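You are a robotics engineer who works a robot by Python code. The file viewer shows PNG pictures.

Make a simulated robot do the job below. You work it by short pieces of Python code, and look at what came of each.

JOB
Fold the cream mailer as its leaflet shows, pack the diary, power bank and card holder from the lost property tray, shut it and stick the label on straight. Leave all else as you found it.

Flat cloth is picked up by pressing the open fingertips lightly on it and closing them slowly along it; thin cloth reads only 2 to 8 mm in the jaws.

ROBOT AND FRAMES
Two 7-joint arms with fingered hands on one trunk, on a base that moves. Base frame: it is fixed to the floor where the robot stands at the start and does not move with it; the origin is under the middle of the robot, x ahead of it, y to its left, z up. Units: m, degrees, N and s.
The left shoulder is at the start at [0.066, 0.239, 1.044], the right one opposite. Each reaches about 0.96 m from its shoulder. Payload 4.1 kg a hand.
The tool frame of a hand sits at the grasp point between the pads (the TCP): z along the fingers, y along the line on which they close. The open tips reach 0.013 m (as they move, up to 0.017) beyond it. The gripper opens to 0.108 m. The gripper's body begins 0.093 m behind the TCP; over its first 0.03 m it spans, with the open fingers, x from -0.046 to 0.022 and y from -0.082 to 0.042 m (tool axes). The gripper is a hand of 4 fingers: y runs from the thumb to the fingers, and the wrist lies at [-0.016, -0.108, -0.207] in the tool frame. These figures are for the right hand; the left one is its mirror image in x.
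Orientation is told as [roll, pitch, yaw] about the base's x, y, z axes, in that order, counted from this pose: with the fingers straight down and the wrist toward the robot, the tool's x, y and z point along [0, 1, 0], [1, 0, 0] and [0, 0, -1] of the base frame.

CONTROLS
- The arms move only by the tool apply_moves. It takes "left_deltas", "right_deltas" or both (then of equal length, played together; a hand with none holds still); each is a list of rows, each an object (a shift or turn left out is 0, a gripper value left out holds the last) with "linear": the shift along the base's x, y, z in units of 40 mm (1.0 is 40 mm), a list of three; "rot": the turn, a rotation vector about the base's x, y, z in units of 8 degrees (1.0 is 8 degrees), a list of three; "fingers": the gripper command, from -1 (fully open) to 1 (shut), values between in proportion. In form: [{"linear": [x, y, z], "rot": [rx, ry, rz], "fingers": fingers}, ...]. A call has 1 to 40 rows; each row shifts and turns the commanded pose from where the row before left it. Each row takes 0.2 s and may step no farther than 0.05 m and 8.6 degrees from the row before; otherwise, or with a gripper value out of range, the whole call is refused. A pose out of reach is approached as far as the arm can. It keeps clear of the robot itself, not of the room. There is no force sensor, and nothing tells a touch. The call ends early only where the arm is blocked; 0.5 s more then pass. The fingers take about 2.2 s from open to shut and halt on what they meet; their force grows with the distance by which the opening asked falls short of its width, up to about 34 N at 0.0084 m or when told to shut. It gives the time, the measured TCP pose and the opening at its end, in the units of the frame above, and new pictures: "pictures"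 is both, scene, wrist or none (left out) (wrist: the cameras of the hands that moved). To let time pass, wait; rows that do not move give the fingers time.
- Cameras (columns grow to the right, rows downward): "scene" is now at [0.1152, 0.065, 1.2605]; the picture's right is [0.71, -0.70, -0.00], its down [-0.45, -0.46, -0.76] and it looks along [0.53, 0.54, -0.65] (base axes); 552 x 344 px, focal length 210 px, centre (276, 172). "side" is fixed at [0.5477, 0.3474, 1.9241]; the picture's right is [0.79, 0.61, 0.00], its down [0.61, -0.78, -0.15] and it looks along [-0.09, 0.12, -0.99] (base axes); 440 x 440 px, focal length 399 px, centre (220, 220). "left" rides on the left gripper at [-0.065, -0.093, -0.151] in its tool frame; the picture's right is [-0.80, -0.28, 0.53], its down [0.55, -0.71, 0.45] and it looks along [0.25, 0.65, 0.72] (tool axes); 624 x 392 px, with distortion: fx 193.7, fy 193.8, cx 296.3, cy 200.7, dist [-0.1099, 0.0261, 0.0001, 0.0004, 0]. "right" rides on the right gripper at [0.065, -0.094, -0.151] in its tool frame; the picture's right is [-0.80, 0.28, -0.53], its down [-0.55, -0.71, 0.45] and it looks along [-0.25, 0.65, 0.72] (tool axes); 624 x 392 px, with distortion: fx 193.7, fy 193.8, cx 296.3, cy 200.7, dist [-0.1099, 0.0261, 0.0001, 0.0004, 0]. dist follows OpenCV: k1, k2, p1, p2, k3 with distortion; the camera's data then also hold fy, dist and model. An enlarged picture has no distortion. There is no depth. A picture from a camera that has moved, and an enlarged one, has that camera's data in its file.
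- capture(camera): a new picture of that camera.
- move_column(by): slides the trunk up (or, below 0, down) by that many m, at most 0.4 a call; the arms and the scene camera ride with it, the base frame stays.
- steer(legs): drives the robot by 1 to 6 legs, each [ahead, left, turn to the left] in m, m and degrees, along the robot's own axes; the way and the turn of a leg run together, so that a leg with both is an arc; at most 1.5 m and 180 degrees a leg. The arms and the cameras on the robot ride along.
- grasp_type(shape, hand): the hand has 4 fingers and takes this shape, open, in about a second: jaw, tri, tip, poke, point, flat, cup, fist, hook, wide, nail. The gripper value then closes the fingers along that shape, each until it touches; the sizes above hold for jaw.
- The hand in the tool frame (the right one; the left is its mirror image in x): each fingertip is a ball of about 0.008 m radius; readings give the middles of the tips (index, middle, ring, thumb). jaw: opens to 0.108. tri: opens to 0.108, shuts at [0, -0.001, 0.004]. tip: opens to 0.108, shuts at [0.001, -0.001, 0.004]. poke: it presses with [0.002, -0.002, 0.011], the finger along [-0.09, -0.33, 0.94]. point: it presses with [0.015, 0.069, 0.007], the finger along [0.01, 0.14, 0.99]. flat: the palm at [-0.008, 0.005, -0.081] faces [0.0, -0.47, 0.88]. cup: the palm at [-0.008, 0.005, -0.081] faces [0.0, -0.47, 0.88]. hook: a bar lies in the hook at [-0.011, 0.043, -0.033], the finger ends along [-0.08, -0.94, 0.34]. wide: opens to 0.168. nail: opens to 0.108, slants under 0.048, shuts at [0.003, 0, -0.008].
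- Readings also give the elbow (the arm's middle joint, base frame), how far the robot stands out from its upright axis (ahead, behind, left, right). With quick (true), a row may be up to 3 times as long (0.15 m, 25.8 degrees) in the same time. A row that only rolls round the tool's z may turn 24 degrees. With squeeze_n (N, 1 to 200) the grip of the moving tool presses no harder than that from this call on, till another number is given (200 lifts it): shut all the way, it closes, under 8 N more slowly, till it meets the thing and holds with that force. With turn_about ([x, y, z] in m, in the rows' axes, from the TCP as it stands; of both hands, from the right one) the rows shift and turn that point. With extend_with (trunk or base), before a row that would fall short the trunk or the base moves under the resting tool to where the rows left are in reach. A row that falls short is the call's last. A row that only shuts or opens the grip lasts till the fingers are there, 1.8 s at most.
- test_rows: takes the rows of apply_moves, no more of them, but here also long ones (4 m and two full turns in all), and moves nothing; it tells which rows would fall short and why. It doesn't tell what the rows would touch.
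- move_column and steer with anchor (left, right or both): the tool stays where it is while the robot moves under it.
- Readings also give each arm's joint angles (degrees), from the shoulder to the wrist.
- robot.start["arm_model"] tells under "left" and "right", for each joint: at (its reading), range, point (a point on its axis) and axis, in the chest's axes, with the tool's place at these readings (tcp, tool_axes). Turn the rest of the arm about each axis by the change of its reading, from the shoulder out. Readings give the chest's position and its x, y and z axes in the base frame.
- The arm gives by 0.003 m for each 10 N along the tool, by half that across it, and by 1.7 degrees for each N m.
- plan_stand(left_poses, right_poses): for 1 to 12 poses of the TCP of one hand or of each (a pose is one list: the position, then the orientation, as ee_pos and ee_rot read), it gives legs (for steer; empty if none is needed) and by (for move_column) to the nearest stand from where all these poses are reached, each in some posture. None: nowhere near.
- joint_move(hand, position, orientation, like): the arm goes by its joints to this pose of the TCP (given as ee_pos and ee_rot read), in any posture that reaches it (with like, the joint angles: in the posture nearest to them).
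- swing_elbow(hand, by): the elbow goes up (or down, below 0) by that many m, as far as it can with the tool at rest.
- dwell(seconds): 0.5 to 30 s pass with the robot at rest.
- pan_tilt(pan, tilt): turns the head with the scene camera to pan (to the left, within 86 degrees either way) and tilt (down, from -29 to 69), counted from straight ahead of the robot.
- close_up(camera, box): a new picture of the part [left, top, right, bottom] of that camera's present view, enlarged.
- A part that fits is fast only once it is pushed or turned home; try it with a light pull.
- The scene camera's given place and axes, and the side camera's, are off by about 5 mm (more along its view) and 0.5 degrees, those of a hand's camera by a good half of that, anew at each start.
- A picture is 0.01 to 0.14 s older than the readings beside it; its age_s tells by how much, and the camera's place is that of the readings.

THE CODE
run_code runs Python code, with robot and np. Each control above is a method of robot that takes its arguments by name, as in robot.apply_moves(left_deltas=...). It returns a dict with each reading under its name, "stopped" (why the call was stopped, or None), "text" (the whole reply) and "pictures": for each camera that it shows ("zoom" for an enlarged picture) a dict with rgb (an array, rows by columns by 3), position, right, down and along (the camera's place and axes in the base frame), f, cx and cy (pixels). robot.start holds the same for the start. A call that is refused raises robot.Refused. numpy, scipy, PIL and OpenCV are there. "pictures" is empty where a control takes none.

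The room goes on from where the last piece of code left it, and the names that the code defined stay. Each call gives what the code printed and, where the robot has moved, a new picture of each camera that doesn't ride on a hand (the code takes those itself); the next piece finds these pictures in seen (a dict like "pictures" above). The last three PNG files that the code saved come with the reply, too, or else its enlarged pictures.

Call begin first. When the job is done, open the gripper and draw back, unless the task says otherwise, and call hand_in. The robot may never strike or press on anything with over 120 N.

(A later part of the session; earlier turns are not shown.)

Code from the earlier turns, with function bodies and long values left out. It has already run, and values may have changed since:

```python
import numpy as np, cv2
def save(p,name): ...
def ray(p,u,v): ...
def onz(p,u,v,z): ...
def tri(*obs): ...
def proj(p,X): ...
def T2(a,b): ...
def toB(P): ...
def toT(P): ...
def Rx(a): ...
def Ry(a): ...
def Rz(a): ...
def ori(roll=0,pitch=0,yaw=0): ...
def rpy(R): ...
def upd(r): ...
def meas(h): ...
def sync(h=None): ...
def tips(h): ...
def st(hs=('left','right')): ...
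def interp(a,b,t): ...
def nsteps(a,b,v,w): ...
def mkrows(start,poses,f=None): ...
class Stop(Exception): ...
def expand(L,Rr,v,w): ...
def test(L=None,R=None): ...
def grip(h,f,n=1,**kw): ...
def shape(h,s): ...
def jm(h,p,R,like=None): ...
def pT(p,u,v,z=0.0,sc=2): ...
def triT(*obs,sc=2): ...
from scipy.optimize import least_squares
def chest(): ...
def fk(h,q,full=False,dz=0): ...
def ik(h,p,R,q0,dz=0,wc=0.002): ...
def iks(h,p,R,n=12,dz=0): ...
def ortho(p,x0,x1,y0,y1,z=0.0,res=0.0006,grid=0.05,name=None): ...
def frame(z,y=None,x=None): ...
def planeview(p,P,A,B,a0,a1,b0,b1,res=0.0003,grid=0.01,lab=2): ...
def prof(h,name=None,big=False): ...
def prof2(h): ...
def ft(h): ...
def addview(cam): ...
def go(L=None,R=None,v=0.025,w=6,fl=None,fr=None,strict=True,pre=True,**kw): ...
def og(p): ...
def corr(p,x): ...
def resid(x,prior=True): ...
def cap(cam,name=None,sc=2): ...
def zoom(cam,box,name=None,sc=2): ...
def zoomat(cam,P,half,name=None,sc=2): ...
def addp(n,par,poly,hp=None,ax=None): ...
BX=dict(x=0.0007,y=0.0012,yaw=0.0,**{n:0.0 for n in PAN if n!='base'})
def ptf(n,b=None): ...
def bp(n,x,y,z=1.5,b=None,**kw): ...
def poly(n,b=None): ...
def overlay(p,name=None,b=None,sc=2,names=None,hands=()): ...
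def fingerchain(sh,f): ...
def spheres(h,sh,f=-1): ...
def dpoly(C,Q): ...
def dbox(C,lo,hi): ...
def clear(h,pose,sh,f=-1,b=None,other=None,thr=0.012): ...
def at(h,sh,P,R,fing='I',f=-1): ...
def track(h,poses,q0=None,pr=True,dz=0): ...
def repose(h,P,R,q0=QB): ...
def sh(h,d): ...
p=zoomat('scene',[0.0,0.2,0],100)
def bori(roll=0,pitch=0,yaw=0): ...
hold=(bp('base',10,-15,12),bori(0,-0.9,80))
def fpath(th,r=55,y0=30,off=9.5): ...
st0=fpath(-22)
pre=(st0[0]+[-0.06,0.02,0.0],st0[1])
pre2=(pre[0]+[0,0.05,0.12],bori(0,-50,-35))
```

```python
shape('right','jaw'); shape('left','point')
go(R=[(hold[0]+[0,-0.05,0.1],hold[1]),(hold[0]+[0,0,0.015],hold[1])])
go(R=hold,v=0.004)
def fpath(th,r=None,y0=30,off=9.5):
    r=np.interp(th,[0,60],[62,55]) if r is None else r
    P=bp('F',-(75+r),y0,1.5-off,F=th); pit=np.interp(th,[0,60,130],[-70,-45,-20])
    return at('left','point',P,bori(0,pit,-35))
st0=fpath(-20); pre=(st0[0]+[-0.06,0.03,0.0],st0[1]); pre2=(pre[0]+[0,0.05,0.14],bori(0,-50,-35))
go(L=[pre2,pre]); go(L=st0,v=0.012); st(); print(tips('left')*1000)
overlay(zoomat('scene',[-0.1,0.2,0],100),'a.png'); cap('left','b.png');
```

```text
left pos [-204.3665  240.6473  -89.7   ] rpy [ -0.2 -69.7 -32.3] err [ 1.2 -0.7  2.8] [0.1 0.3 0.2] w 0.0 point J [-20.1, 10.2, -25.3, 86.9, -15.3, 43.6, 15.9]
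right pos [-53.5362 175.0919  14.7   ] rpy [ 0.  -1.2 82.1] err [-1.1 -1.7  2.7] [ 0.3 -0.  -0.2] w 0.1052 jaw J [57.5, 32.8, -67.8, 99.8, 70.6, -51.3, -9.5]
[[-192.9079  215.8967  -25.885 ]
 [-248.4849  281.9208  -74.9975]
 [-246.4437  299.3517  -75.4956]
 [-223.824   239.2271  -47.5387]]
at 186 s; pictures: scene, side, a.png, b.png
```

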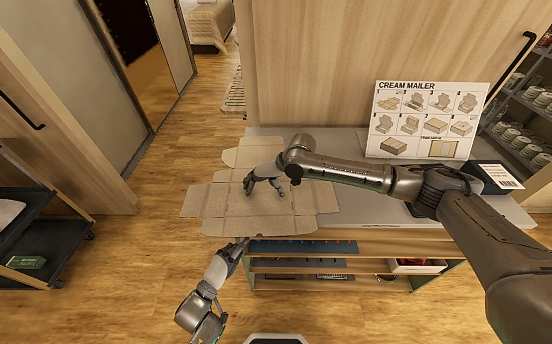

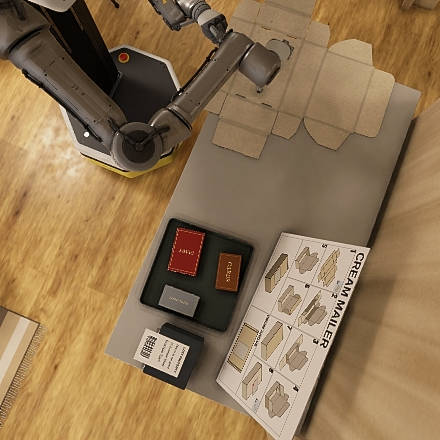

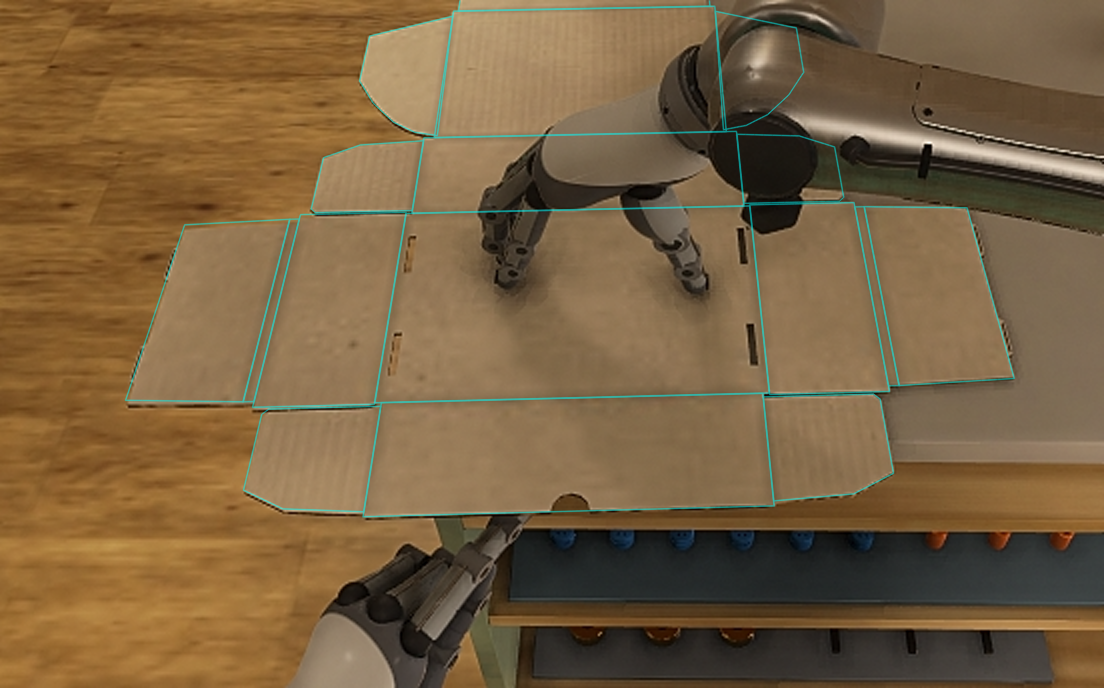

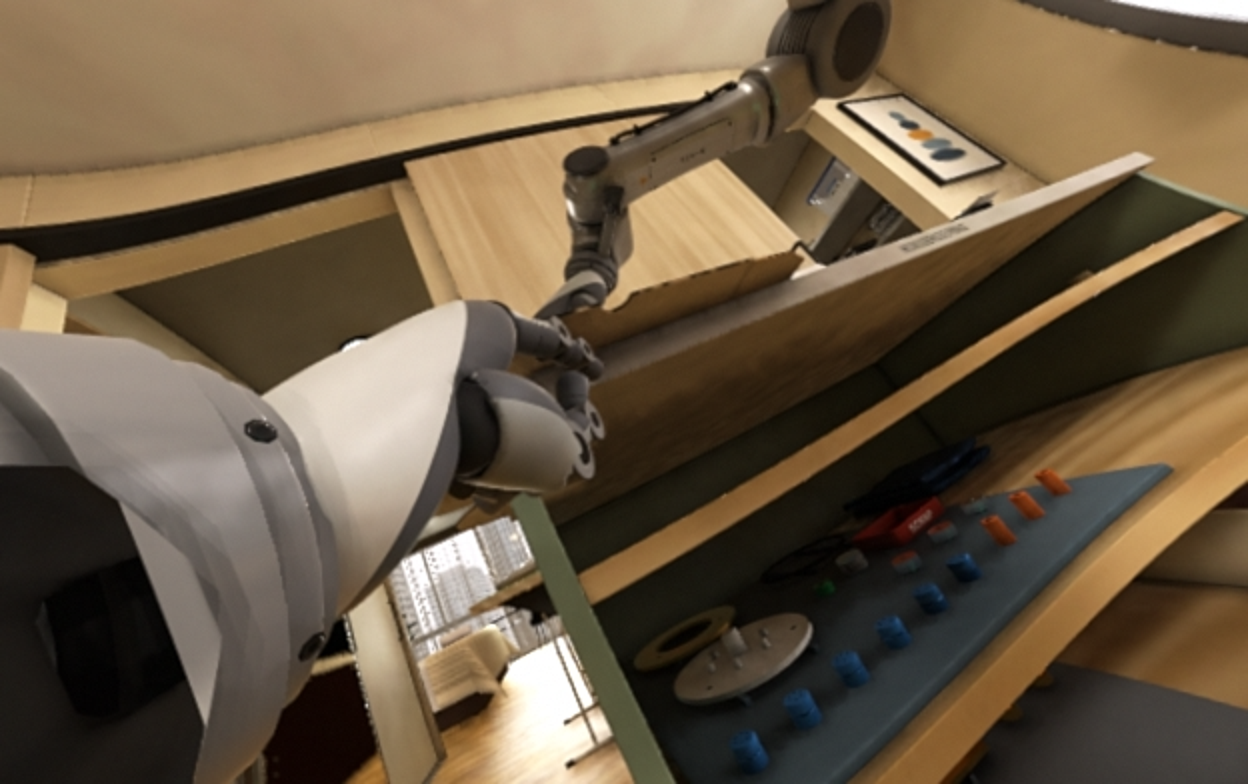

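```python
go(L=[fpath(t) for t in range(-10,51,10)],v=0.007,w=4); st()
overlay(zoomat('scene',[-0.1,0.2,0],80),'a.png',b=dict(BX,F=50))
go(L=[fpath(t) for t in (60,70,80,88,95)],v=0.007,w=4); st(); print(ft('left')[0])
overlay(zoomat('scene',[-0.1,0.2,0],80),'b.png',b=dict(BX,F=95));
```

```text
left pos [-210.3389  253.445   -11.2   ] rpy [  0.7 -49.1 -33.2] err [1.5 0.2 1.8] [ 0.4 -0.2  0. ] w 0.1037 point J [-22.0, 25.7, -32.4, 118.1, -23.4, 0.5, 32.4]
right pos [-52.652  175.6819  18.9   ] rpy [-0.3 -0.7 82. ] err [-0.2 -1.1  6.9] [-0.2 -0.3 -0.3] w 0.1011 jaw J [58.0, 32.8, -67.8, 99.8, 70.5, -51.8, -9.0]
left pos [-184.4338  261.1631   23.2   ] rpy [  0.3 -32.2 -33.1] err [-0.5 -0.6  2.6] [ 0.4  0.1 -0.2] w 0.0003 point J [-5.0, 42.5, -43.7, 131.3, -13.0, -33.5, 41.3]
right pos [-53.5362 175.0919  16.7   ] rpy [-0.1 -1.2 81.9] err [-1.1 -1.7  4.7] [ 0.3 -0.1 -0.4] w 0.0994 jaw J [57.6, 32.9, -67.8, 99.9, 70.4, -51.4, -9.1]
[-15.5  70.7  -0.4]
at 193 s; pictures: scene, side, a.png, b.png
```

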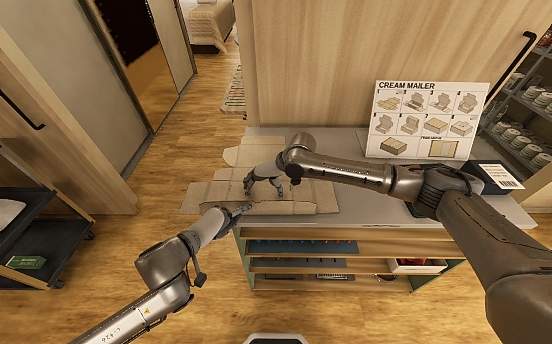

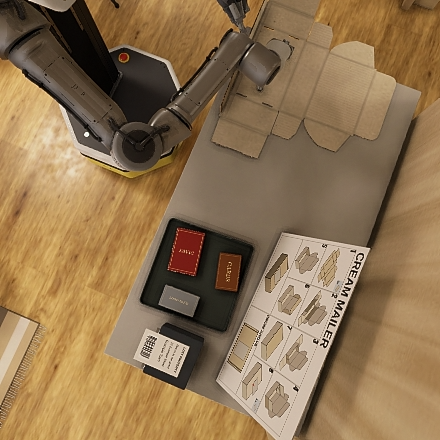

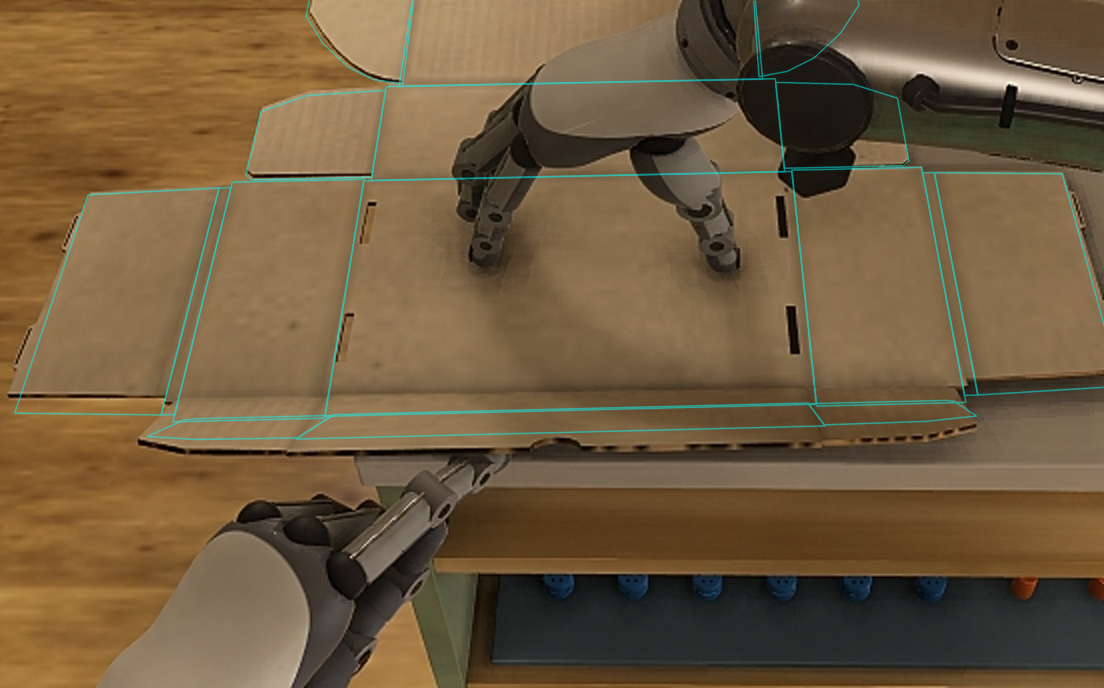

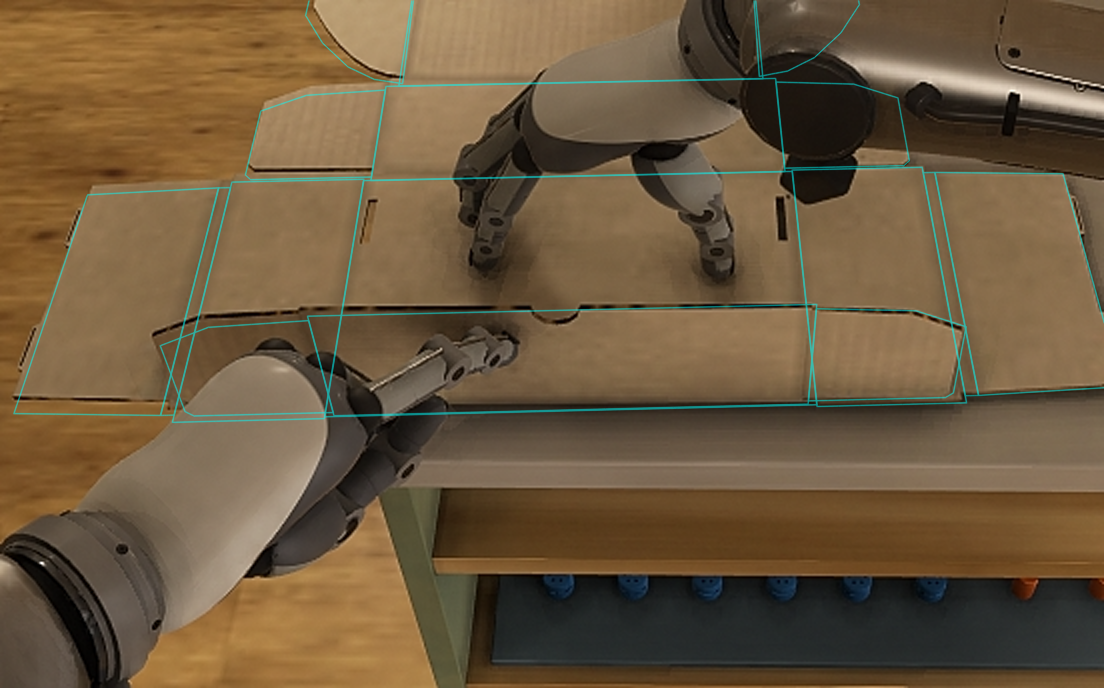

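```python
def fit(obs,keys,b=None,apply=True,sc=2):
    b0=dict(BX if b is None else b); S=np.array([0.001 if k in'xy' else 1 for k in keys])
    def f(x):
        bb=dict(b0,**dict(zip(keys,x*S)))
        return np.concatenate([(proj(p,toB(bp(n,px,py,pz,b=bb)))[0]+.5)*sc-.5-[u,v] for p,u,v,n,px,py,pz in obs])
    s=least_squares(f,np.array([b0[k] for k in keys])/S); o=dict(zip(keys,(s.x*S).tolist()))
    print({k:round(v,4) for k,v in o.items()},'res',s.fun.round(1))
    if apply: BX.update(o)
    return o
go(L=[fpath(t,r=55) for t in (85,75,65,55,45)],v=0.007,w=4); go(L=sh('left',[-0.03,0.03,0.0]),v=0.01); upd(robot.dwell(seconds=1.5)); st()
p1=zoomat('scene',[-0.1,0.2,0],80); overlay(p1,'a.png',b=dict(BX,F=65))
p2=zoomat('right',[-0.15,0.2,0.03],150); overlay(p2,'b.png',b=dict(BX,F=65));
```

```text
left pos [-242.5048  280.8713  -18.7   ] rpy [  0.4 -50.8 -33. ] err [-0.1 -1.3  0.7] [0.5 0.2 0. ] w 0.1038 point J [-28.1, 26.5, -28.5, 117.6, -23.7, 9.0, 32.3]
right pos [-52.4114 174.2705  14.1   ] rpy [ 0.  -1.1 82.1] err [-0.  -2.5  2.1] [ 0.2 -0.  -0.2] w 0.1053 jaw J [57.5, 32.8, -67.8, 99.8, 70.5, -51.3, -9.3]
at 200 s; pictures: scene, side, a.png, b.png
```

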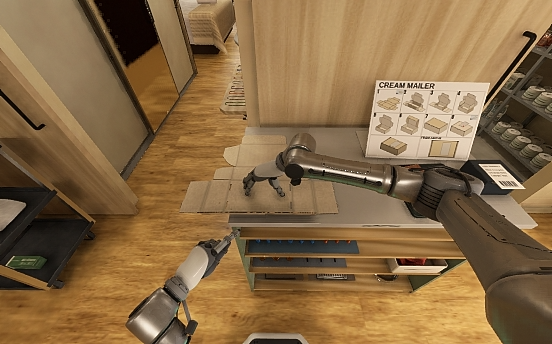

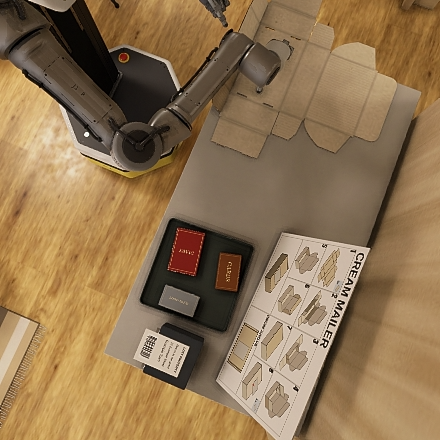

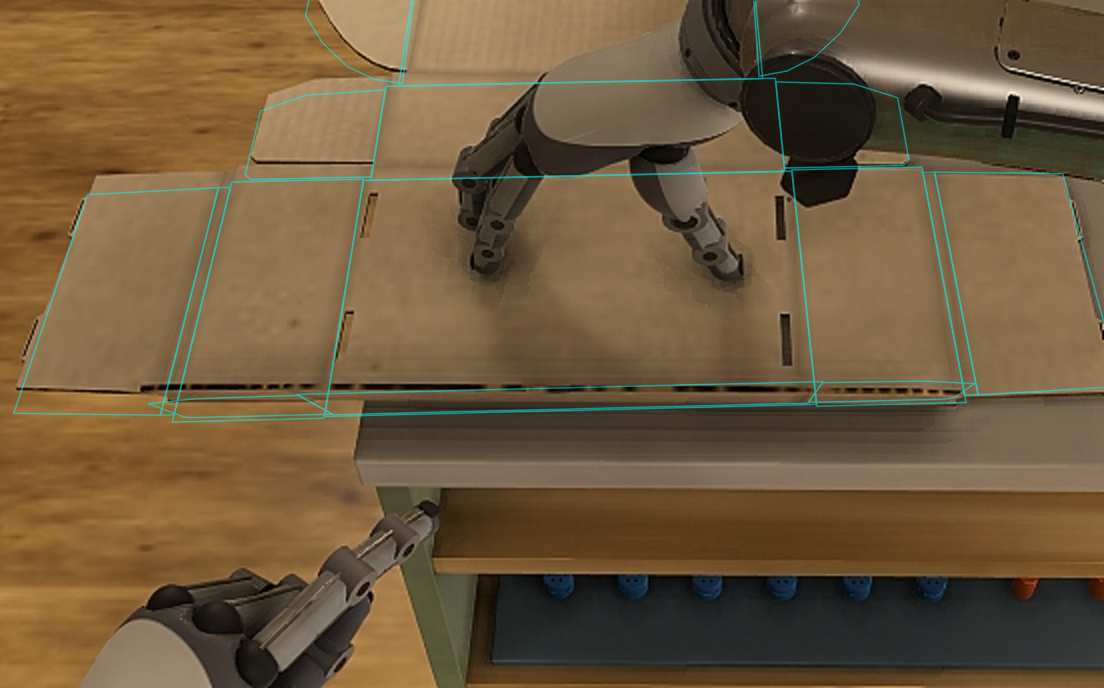

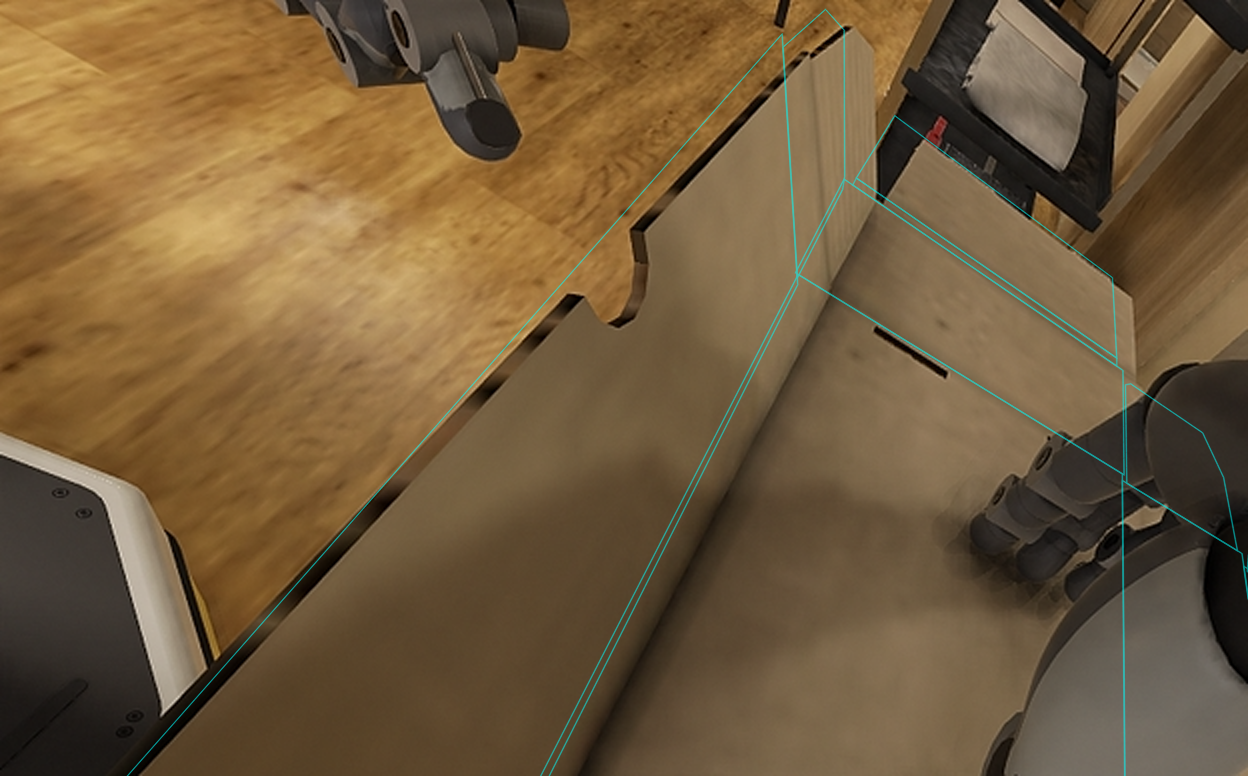

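```python
def slots(p,LB=None,LF=None,RB=None,RF=None):
    return [(p,*uv,'base',x,y,3) for uv,(x,y) in zip((LB,LF,RB,RF),((39.5,111.2),(-39.5,111.2),(39.5,-111.2),(-39.5,-111.2))) if uv]
fit(slots(p1,(370,215),(346,338),(780,218),(785,339))+slots(p2,LF=(910,352))+[(p2,583,295,'F',-148,-11,3),(p2,646,230,'F',-148,11,3),(p2,808,56,'F',-148,114.5,3)],['x','y','yaw','F'])
overlay(p2,'b.png');
```

```text
{'x': -0.056, 'y': 0.1934, 'yaw': 0.3491, 'F': 61.6138} res [ 0.3 -0.8 -0.2 -2.4  1.9 -2.1  3.3 -1.3  0.3 -0.6  2.  -1.3 -2.3  0.4  1.1 -4.1]
at 200 s; pictures: b.png
```

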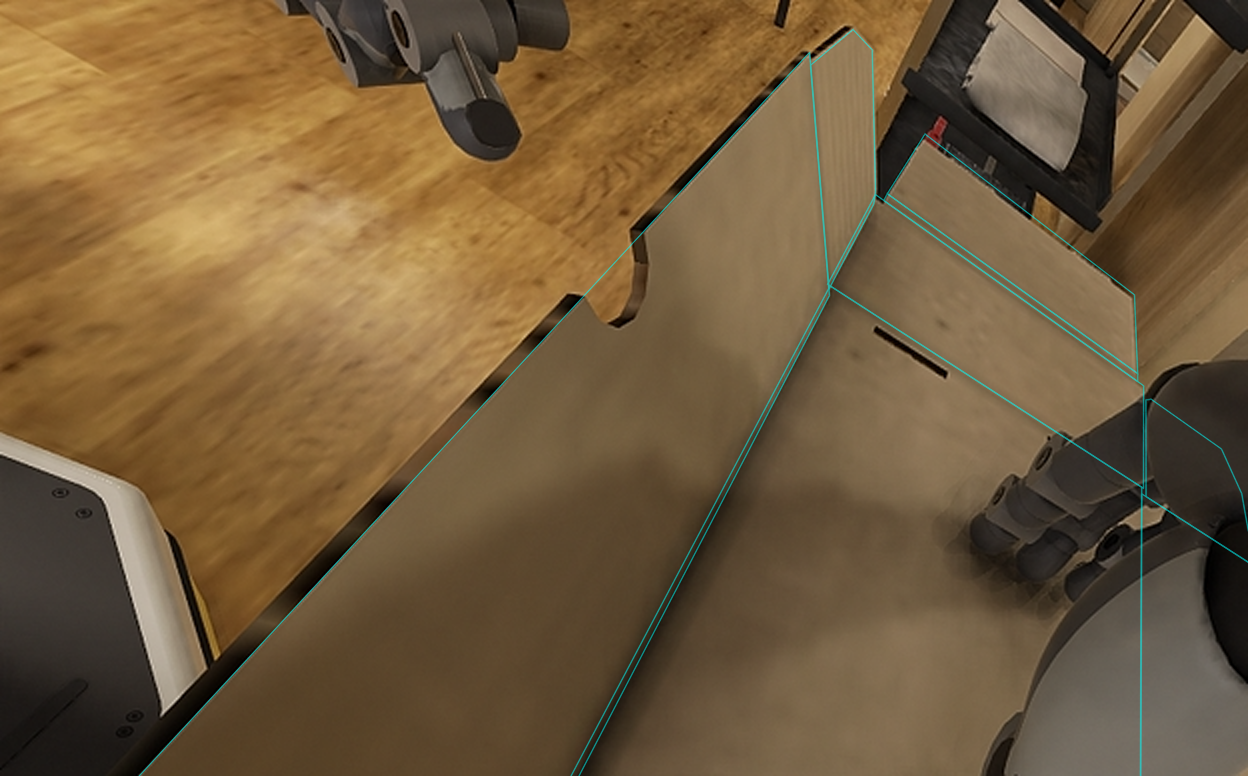

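```python
go(R=sh('right',[0,0,-0.003]),v=0.004)
go(L=fpath(50,r=58),v=0.012)
go(L=[fpath(t,r=58) for t in range(60,121,10)],v=0.007,w=4); st(); print(ft('left')[0])
p1=zoomat('scene',[-0.1,0.2,0],80); overlay(p1,'a.png',b=dict(BX,F=120))
p2=zoomat('right',[-0.15,0.2,0.03],150); overlay(p2,'b.png',b=dict(BX,F=120))
go(L=[fpath(t,r=58) for t in (110,100,90,80,70,60)],v=0.009,w=5); upd(robot.dwell(seconds=1.0))
p3=zoomat('right',[-0.15,0.2,0.03],150); overlay(p3,'c.png',b=dict(BX,F=88));
```

```text
left pos [-152.5935  269.7656   31.5   ] rpy [  0.5 -23.5 -35.2] err [ 0.5 -1.1  2.2] [ 0.4 -0.2 -0.3] w 0.0001 point J [9.8, 51.4, -50.4, 132.4, -1.1, -43.1, 46.0]
right pos [-52.7976 174.3747  14.    ] rpy [-0.2 -1.6 82. ] err [-0.4 -2.4  5. ] [ 0.7 -0.3 -0.3] w 0.1013 jaw J [57.2, 32.9, -67.7, 99.9, 70.3, -50.9, -9.5]
[-14.9  67.7   0.7]
at 211 s; pictures: scene, side, a.png, b.png, c.png
```

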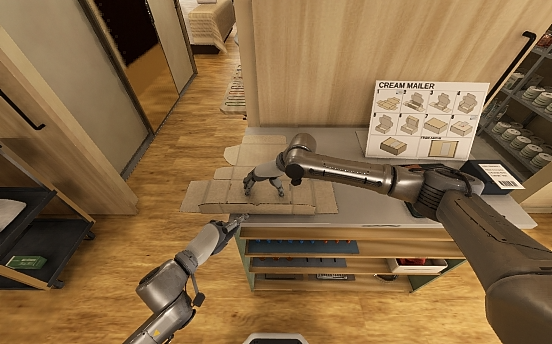

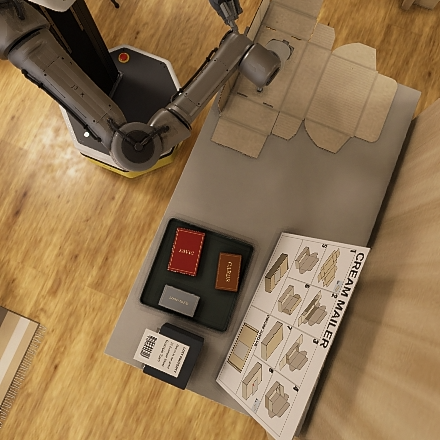

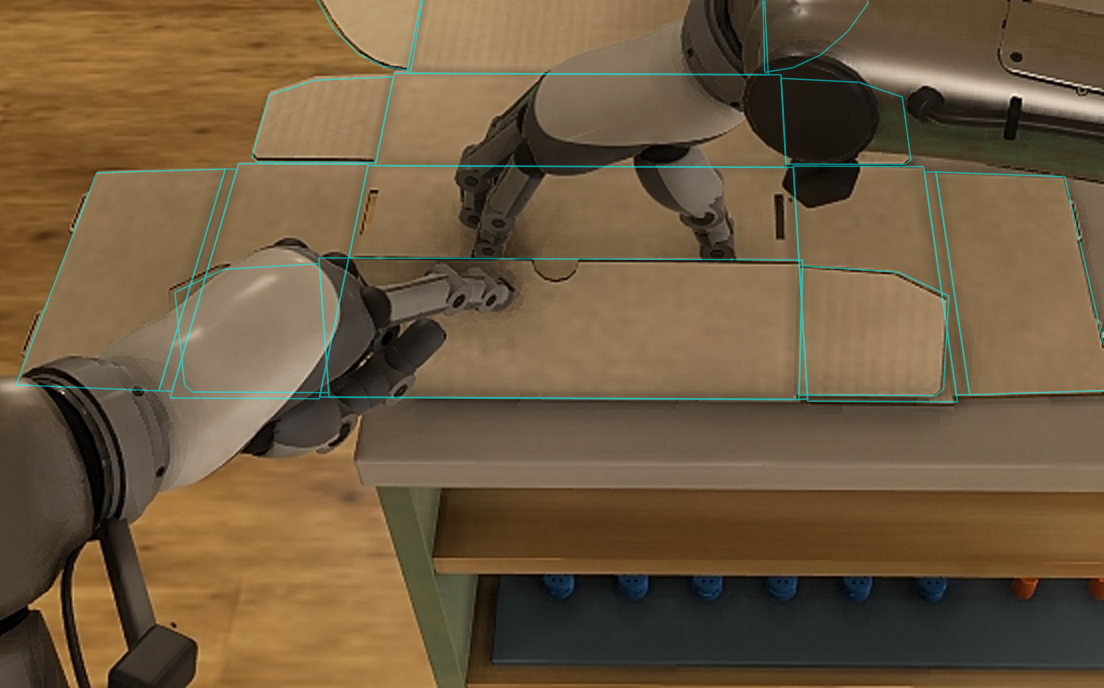

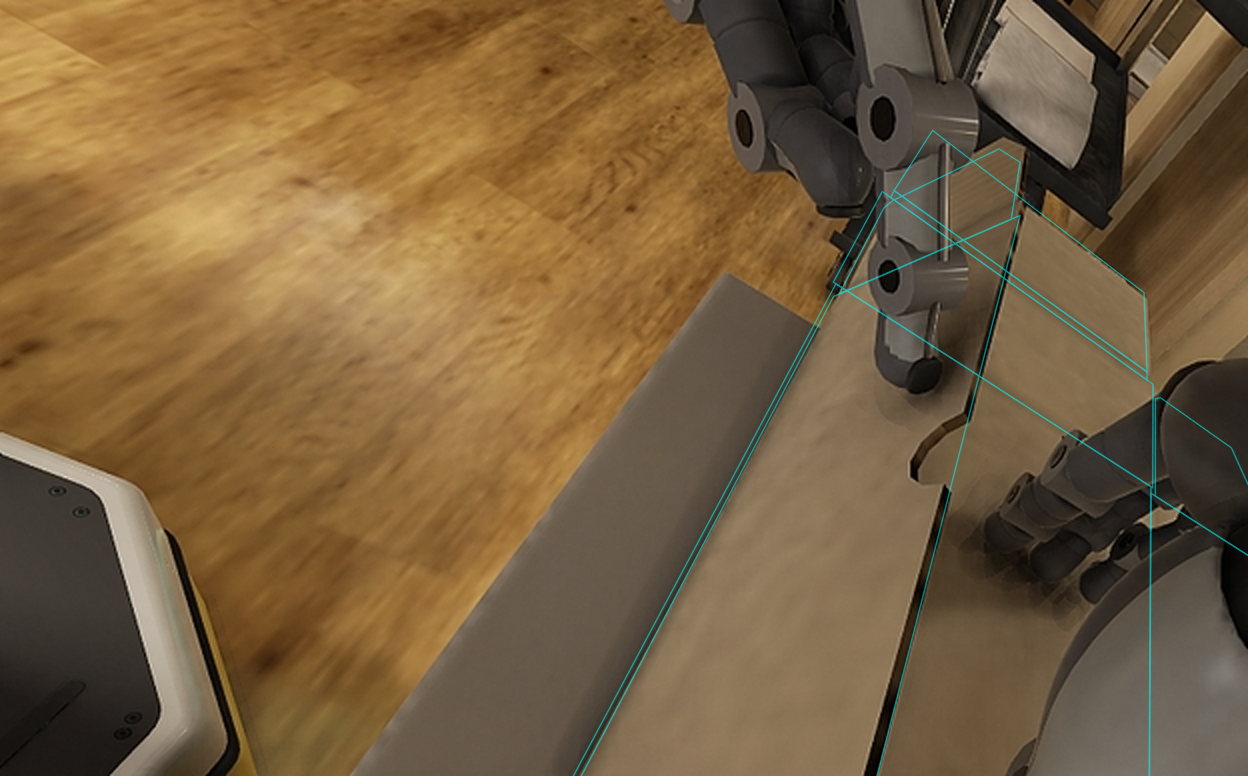

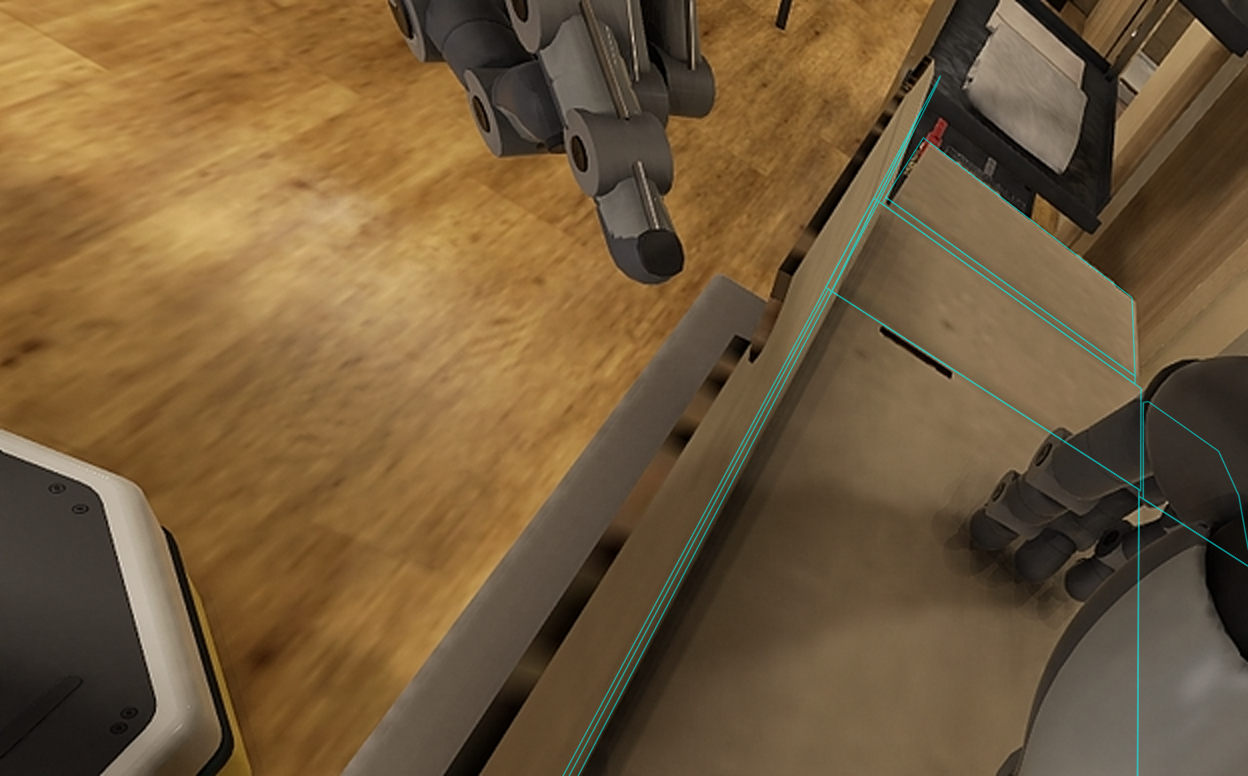

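```python
fit(slots(p3,LF=(916,352))+[(p3,751,341,'F',-148,-11,3),(p3,792,272,'F',-148,11,3),(p3,934,62,'eFL',-142,160,3)],['x','y','F'])
upd(robot.dwell(seconds=10))
p3=zoomat('right',[-0.15,0.2,0.03],150); overlay(p3,'c.png');
```

```text
{'x': -0.0533, 'y': 0.1981, 'F': 80.8986} res [ 0.8 -1.1  2.3 -1.5  0.3  3.3 -6.8 -0.8]
at 224 s; pictures: scene, side, c.png
```

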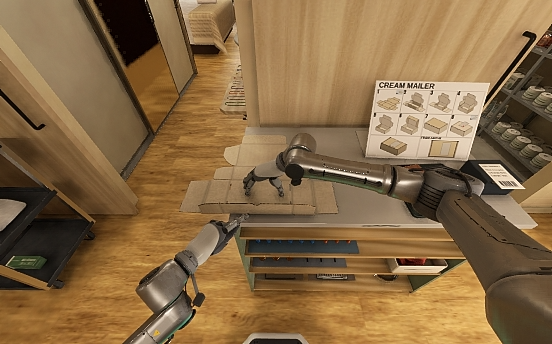

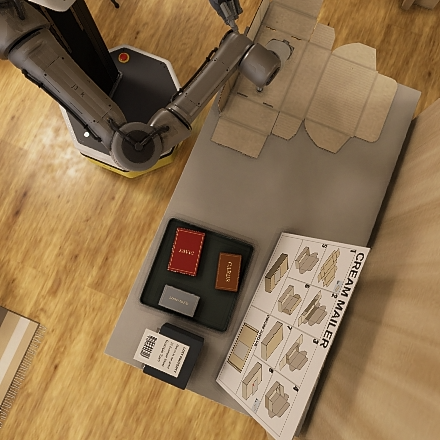

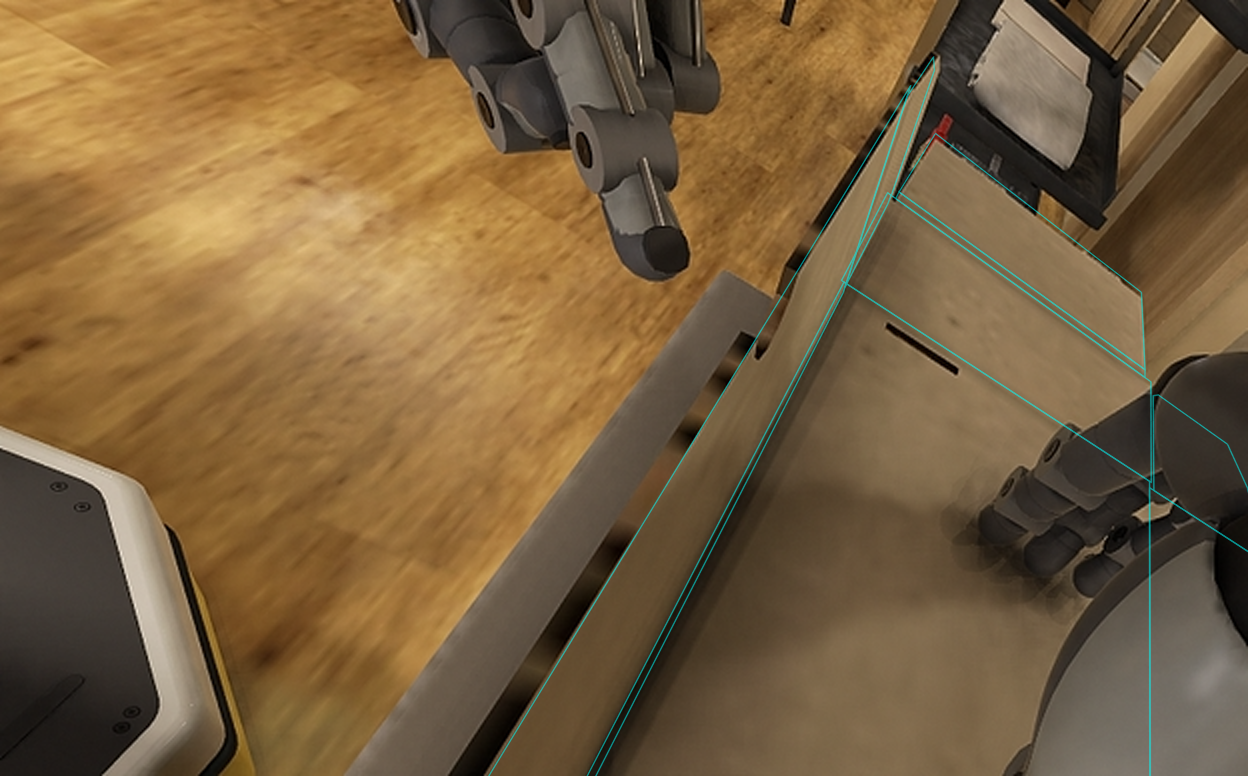

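```python
BX.update(x=-0.0545,y=0.1934,F=81)
print(clear('right',meas('right'),'jaw',b=dict(BX,F=133),thr=0.03))
go(L=[fpath(t,r=58) for t in (75,90,100,110,120,126,131)],v=0.007,w=4); st()
p2=zoomat('right',[-0.15,0.2,0.03],150); overlay(p2,'b.png',b=dict(BX,F=131))
go(L=[fpath(t,r=58) for t in (120,110,100,90,80,70)],v=0.009,w=5); go(L=sh('left',[-0.03,0.03,0.02]))
p3=zoomat('right',[-0.15,0.2,0.03],150); overlay(p3,'c.png',b=dict(BX,F=89))
p1=zoomat('scene',[-0.1,0.2,0],80); overlay(p1,'a.png',b=dict(BX,F=89));
```

```text
{'base': ('T3', -1), 'F': ('T2', 14), 'table': ('T3', 2)}
left pos [-142.0638  271.1711   30.6   ] rpy [  0.  -20.1 -34.9] err [ 0.8 -0.6  2.4] [-0.1 -0.1 -0.2] w 0.0001 point J [15.3, 53.4, -53.4, 131.8, 3.1, -45.9, 48.3]
right pos [-52.8972 175.5409  13.5   ] rpy [-0.2 -1.3 82. ] err [-0.5 -1.3  4.5] [ 0.4 -0.3 -0.3] w 0.0995 jaw J [57.4, 32.9, -67.7, 99.9, 70.3, -51.2, -9.3]
at 237 s; pictures: scene, side, b.png, c.png, a.png
```

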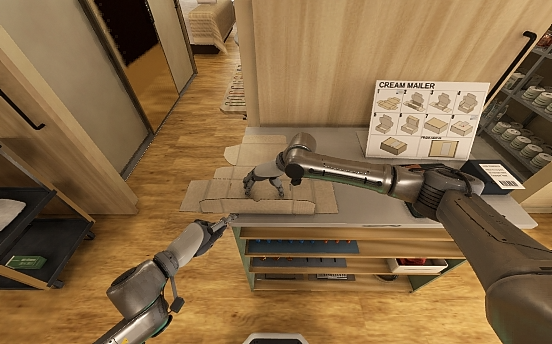

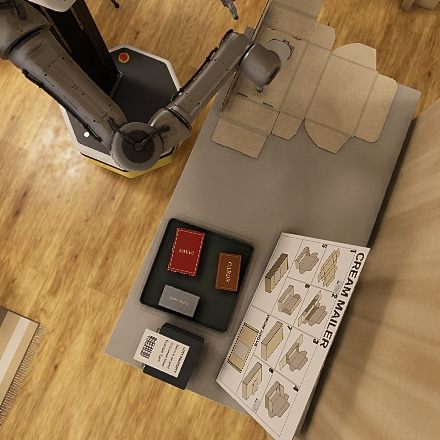

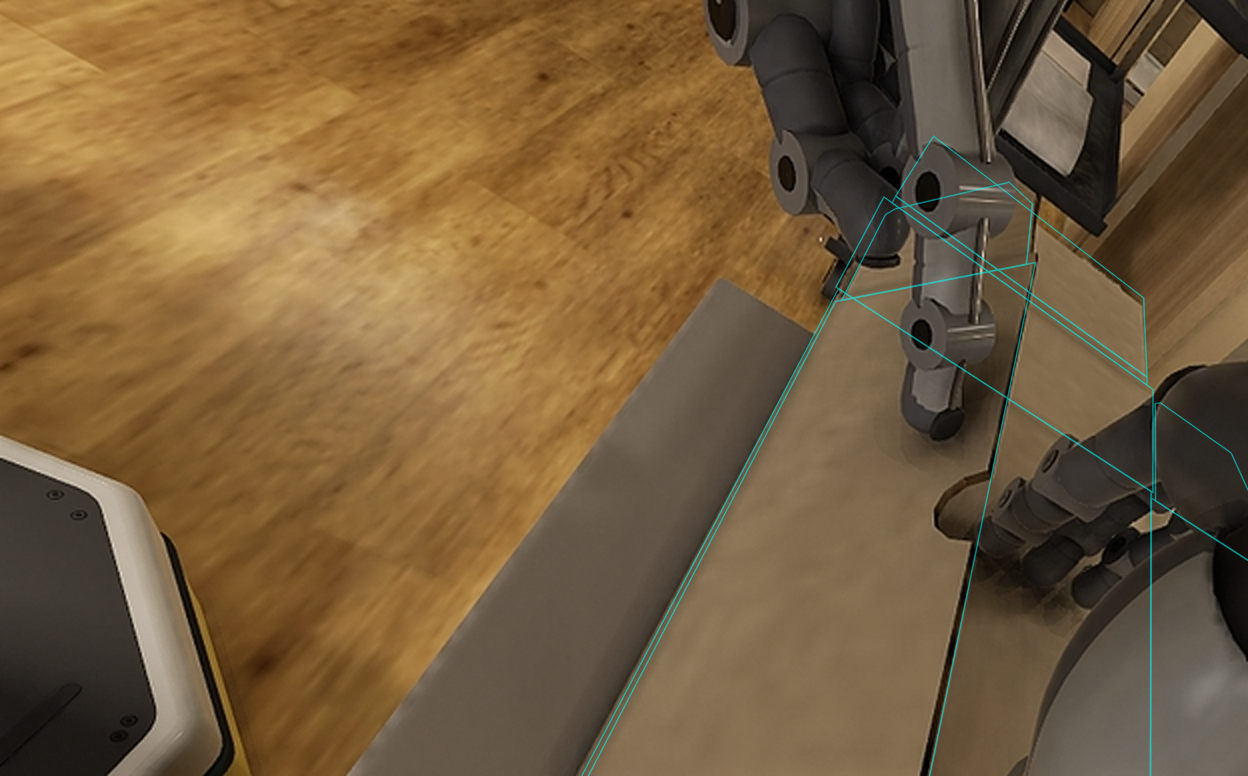

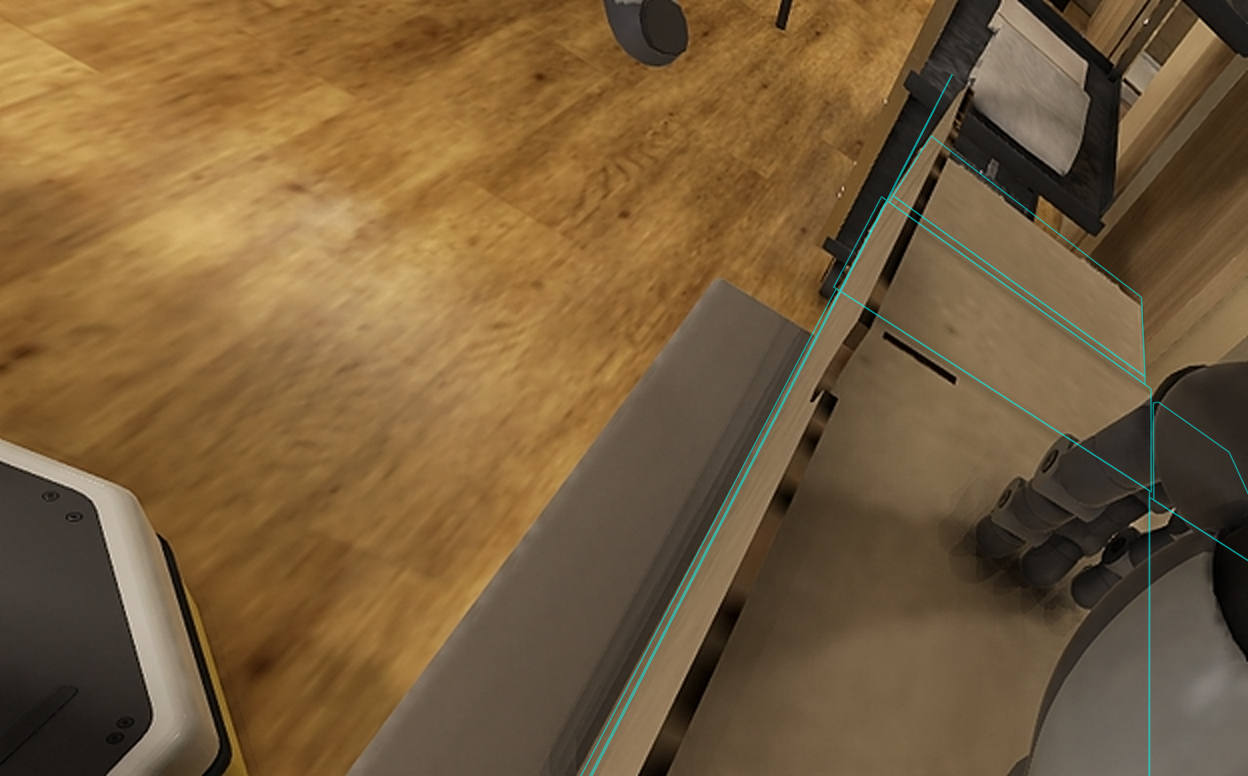

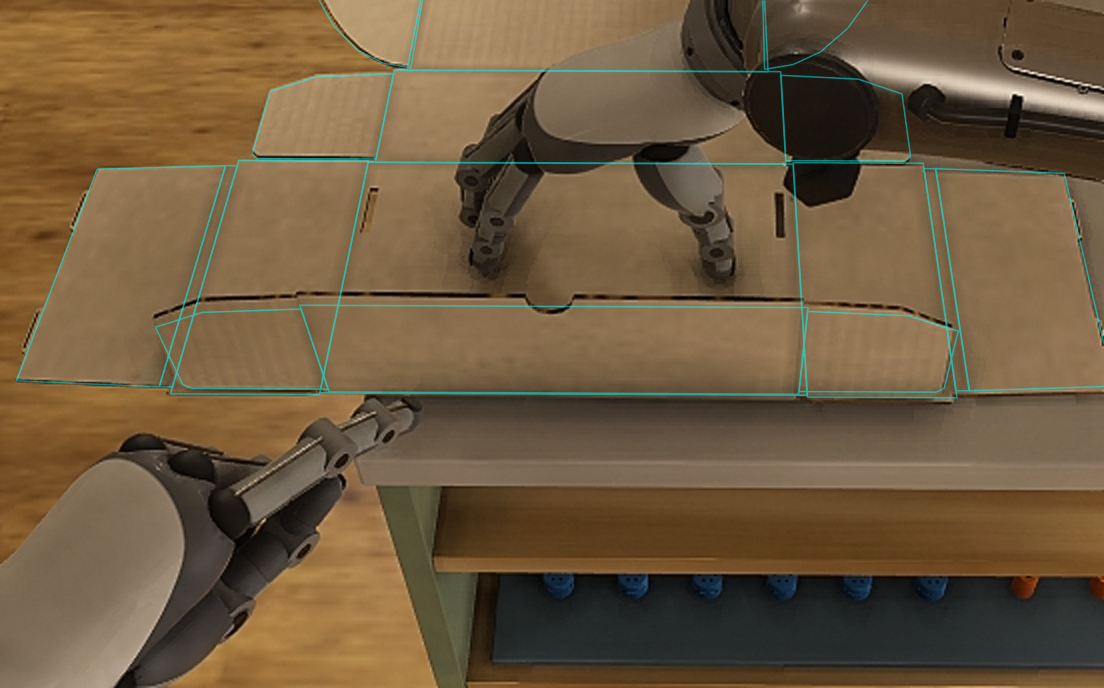

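```python
fit(slots(p3,LF=(920,358))+slots(p1,LB=(370,210),RB=(779,215))+[(p3,838,397,'F',-148,-11,3),(p3,873,326,'F',-148,11,3),(p1,298,294,'F',-148,114.5,1.5),(p1,803,300,'F',-148,-114.5,1.5)],['x','y','yaw','F'])
print(bp('B',148,114.5),bp('lid',148,107))
def bpath(th,x=140,y0=100,yaw=-65,pit=-70,roll=0,sh_='point'):
    P=bp('B',x,y0,-8,B=th); return at('left',sh_,P,bori(roll,pit,yaw))
for yaw in (-60,-75,-90):
  for th in (-12,0,30,60,90,125):
    print(yaw,th,clear('left',bpath(th,y0=107,yaw=yaw),'point',b=dict(BX,B=max(th,0))))
track('left',[bpath(0,y0=107,yaw=-75),bpath(90,y0=107,yaw=-75)]);
```

```text
{'x': -0.0542, 'y': 0.1942, 'yaw': -0.1885, 'F': 95.05} res [ 0.6 -3.5  0.6 -0.9  2.5 -1.2  1.4 -2.1 -2.4  0.6  1.5 -2.4  0.8 -2.2]
[0.0941 0.3082 0.0015] [0.0941 0.3007 0.0015]
-60 -12 {'B': ('I2', 8), 'eBL': ('I2', 4), 'table': ('I3', 5)}
-60 0 {'B': ('I3', -4), 'lid': ('I3', 3), 'dL': ('I3', 4), 'eBL': ('I2', -9), 'table': ('I3', 5)}
-60 30 {'B': ('I3', -5), 'lid': ('I3', 3), 'dL': ('I3', 4), 'eBL': ('I2', -9), 'sL': ('palm', 4), 'pL': ('palm', 4), 'iL': ('palm', -2)}
-60 60 {'B': ('I3', -5), 'lid': ('I3', 2), 'dL': ('I2', 2), 'eBL': ('I2', -8), 'sL': ('T1', -6), 'pL': ('T1', -5), 'iL': ('palm', -17)}
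-60 90 {'B': ('I3', -4), 'lid': ('I3', 1), 'dL': ('I2', -3), 'eBL': ('M3', -9), 'sL': ('T1', -7), 'pL': ('T1', -6), 'iL': ('wrist', -23)}
-60 125 {'B': ('I3', -1), 'lid': ('I3', 2), 'dL': ('I2', -3), 'eBL': ('M2', -8), 'sL': ('T1', -12), 'pL': ('T1', -13), 'iL': ('wrist', -19)}
-75 -12 {'B': ('I2', 9), 'eBL': ('I2', 4), 'table': ('I3', 5)}
-75 0 {'B': ('I3', -4), 'lid': ('I3', 3), 'dL': ('I3', 4), 'eBL': ('I2', -9), 'table': ('I3', 5)}
-75 30 {'B': ('I3', -4), 'lid': ('I3', 3), 'dL': ('I3', 4), 'eBL': ('I1', -10)}
-75 60 {'B': ('I3', -3), 'lid': ('I3', 2), 'dL': ('I2', 0), 'eBL': ('I2', -10), 'iL': ('palm', 3)}
-75 90 {'B': ('I3', -2), 'lid': ('I3', 3), 'dL': ('I2', 0), 'eBL': ('T2', -10), 'sL': ('T1', -7), 'pL': ('T1', -6), 'iL': ('palm', -19)}
-75 125 {'B': ('I3', 0), 'lid': ('I3', 3), 'dL': ('I2', 3), 'eBL': ('R2', -9), 'sL': ('T1', -12), 'pL': ('T1', -11), 'iL': ('palm', -18)}
-90 -12 {'B': ('I2', 9), 'eBL': ('I2', 4), 'table': ('I3', 5)}
-90 0 {'B': ('I3', -4), 'lid': ('I3', 3), 'dL': ('I3', 4), 'eBL': ('I2', -9), 'table': ('I3', 5)}
-90 30 {'B': ('I3', -3), 'lid': ('I3', 3), 'dL': ('I2', 1), 'eBL': ('I2', -6)}
-90 60 {'B': ('I3', -1), 'lid': ('I3', 3), 'dL': ('I2', 1), 'eBL': ('I2', -2)}
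-90 90 {'B': ('I3', 0), 'lid': ('I3', 3), 'dL': ('I2', 3), 'eBL': ('I3', 0), 'sL': ('T1', 7), 'pL': ('T1', 11), 'iL': ('palm', 11)}
-90 125 {'B': ('I3', 0), 'lid': ('I3', 3), 'dL': ('I3', 4), 'eBL': ('T3', -9), 'sL': ('T1', -12), 'pL': ('T1', -11), 'iL': ('palm', -18)}
[ 0.095  0.327 -0.072] [  0. -70. -75.] [  52.   23. -140.   21.   86.   89.   35.] minmargin 7 err 0.59 elb [-0.28  0.46  0.17]
[0.039 0.327 0.003] [  0. -70. -75.] [  53.   24. -142.   21.   84.  102.   39.] minmargin 5 err 0.024 elb [-0.27  0.47  0.18]
at 237 s; pictures: none, as the robot has not moved
```

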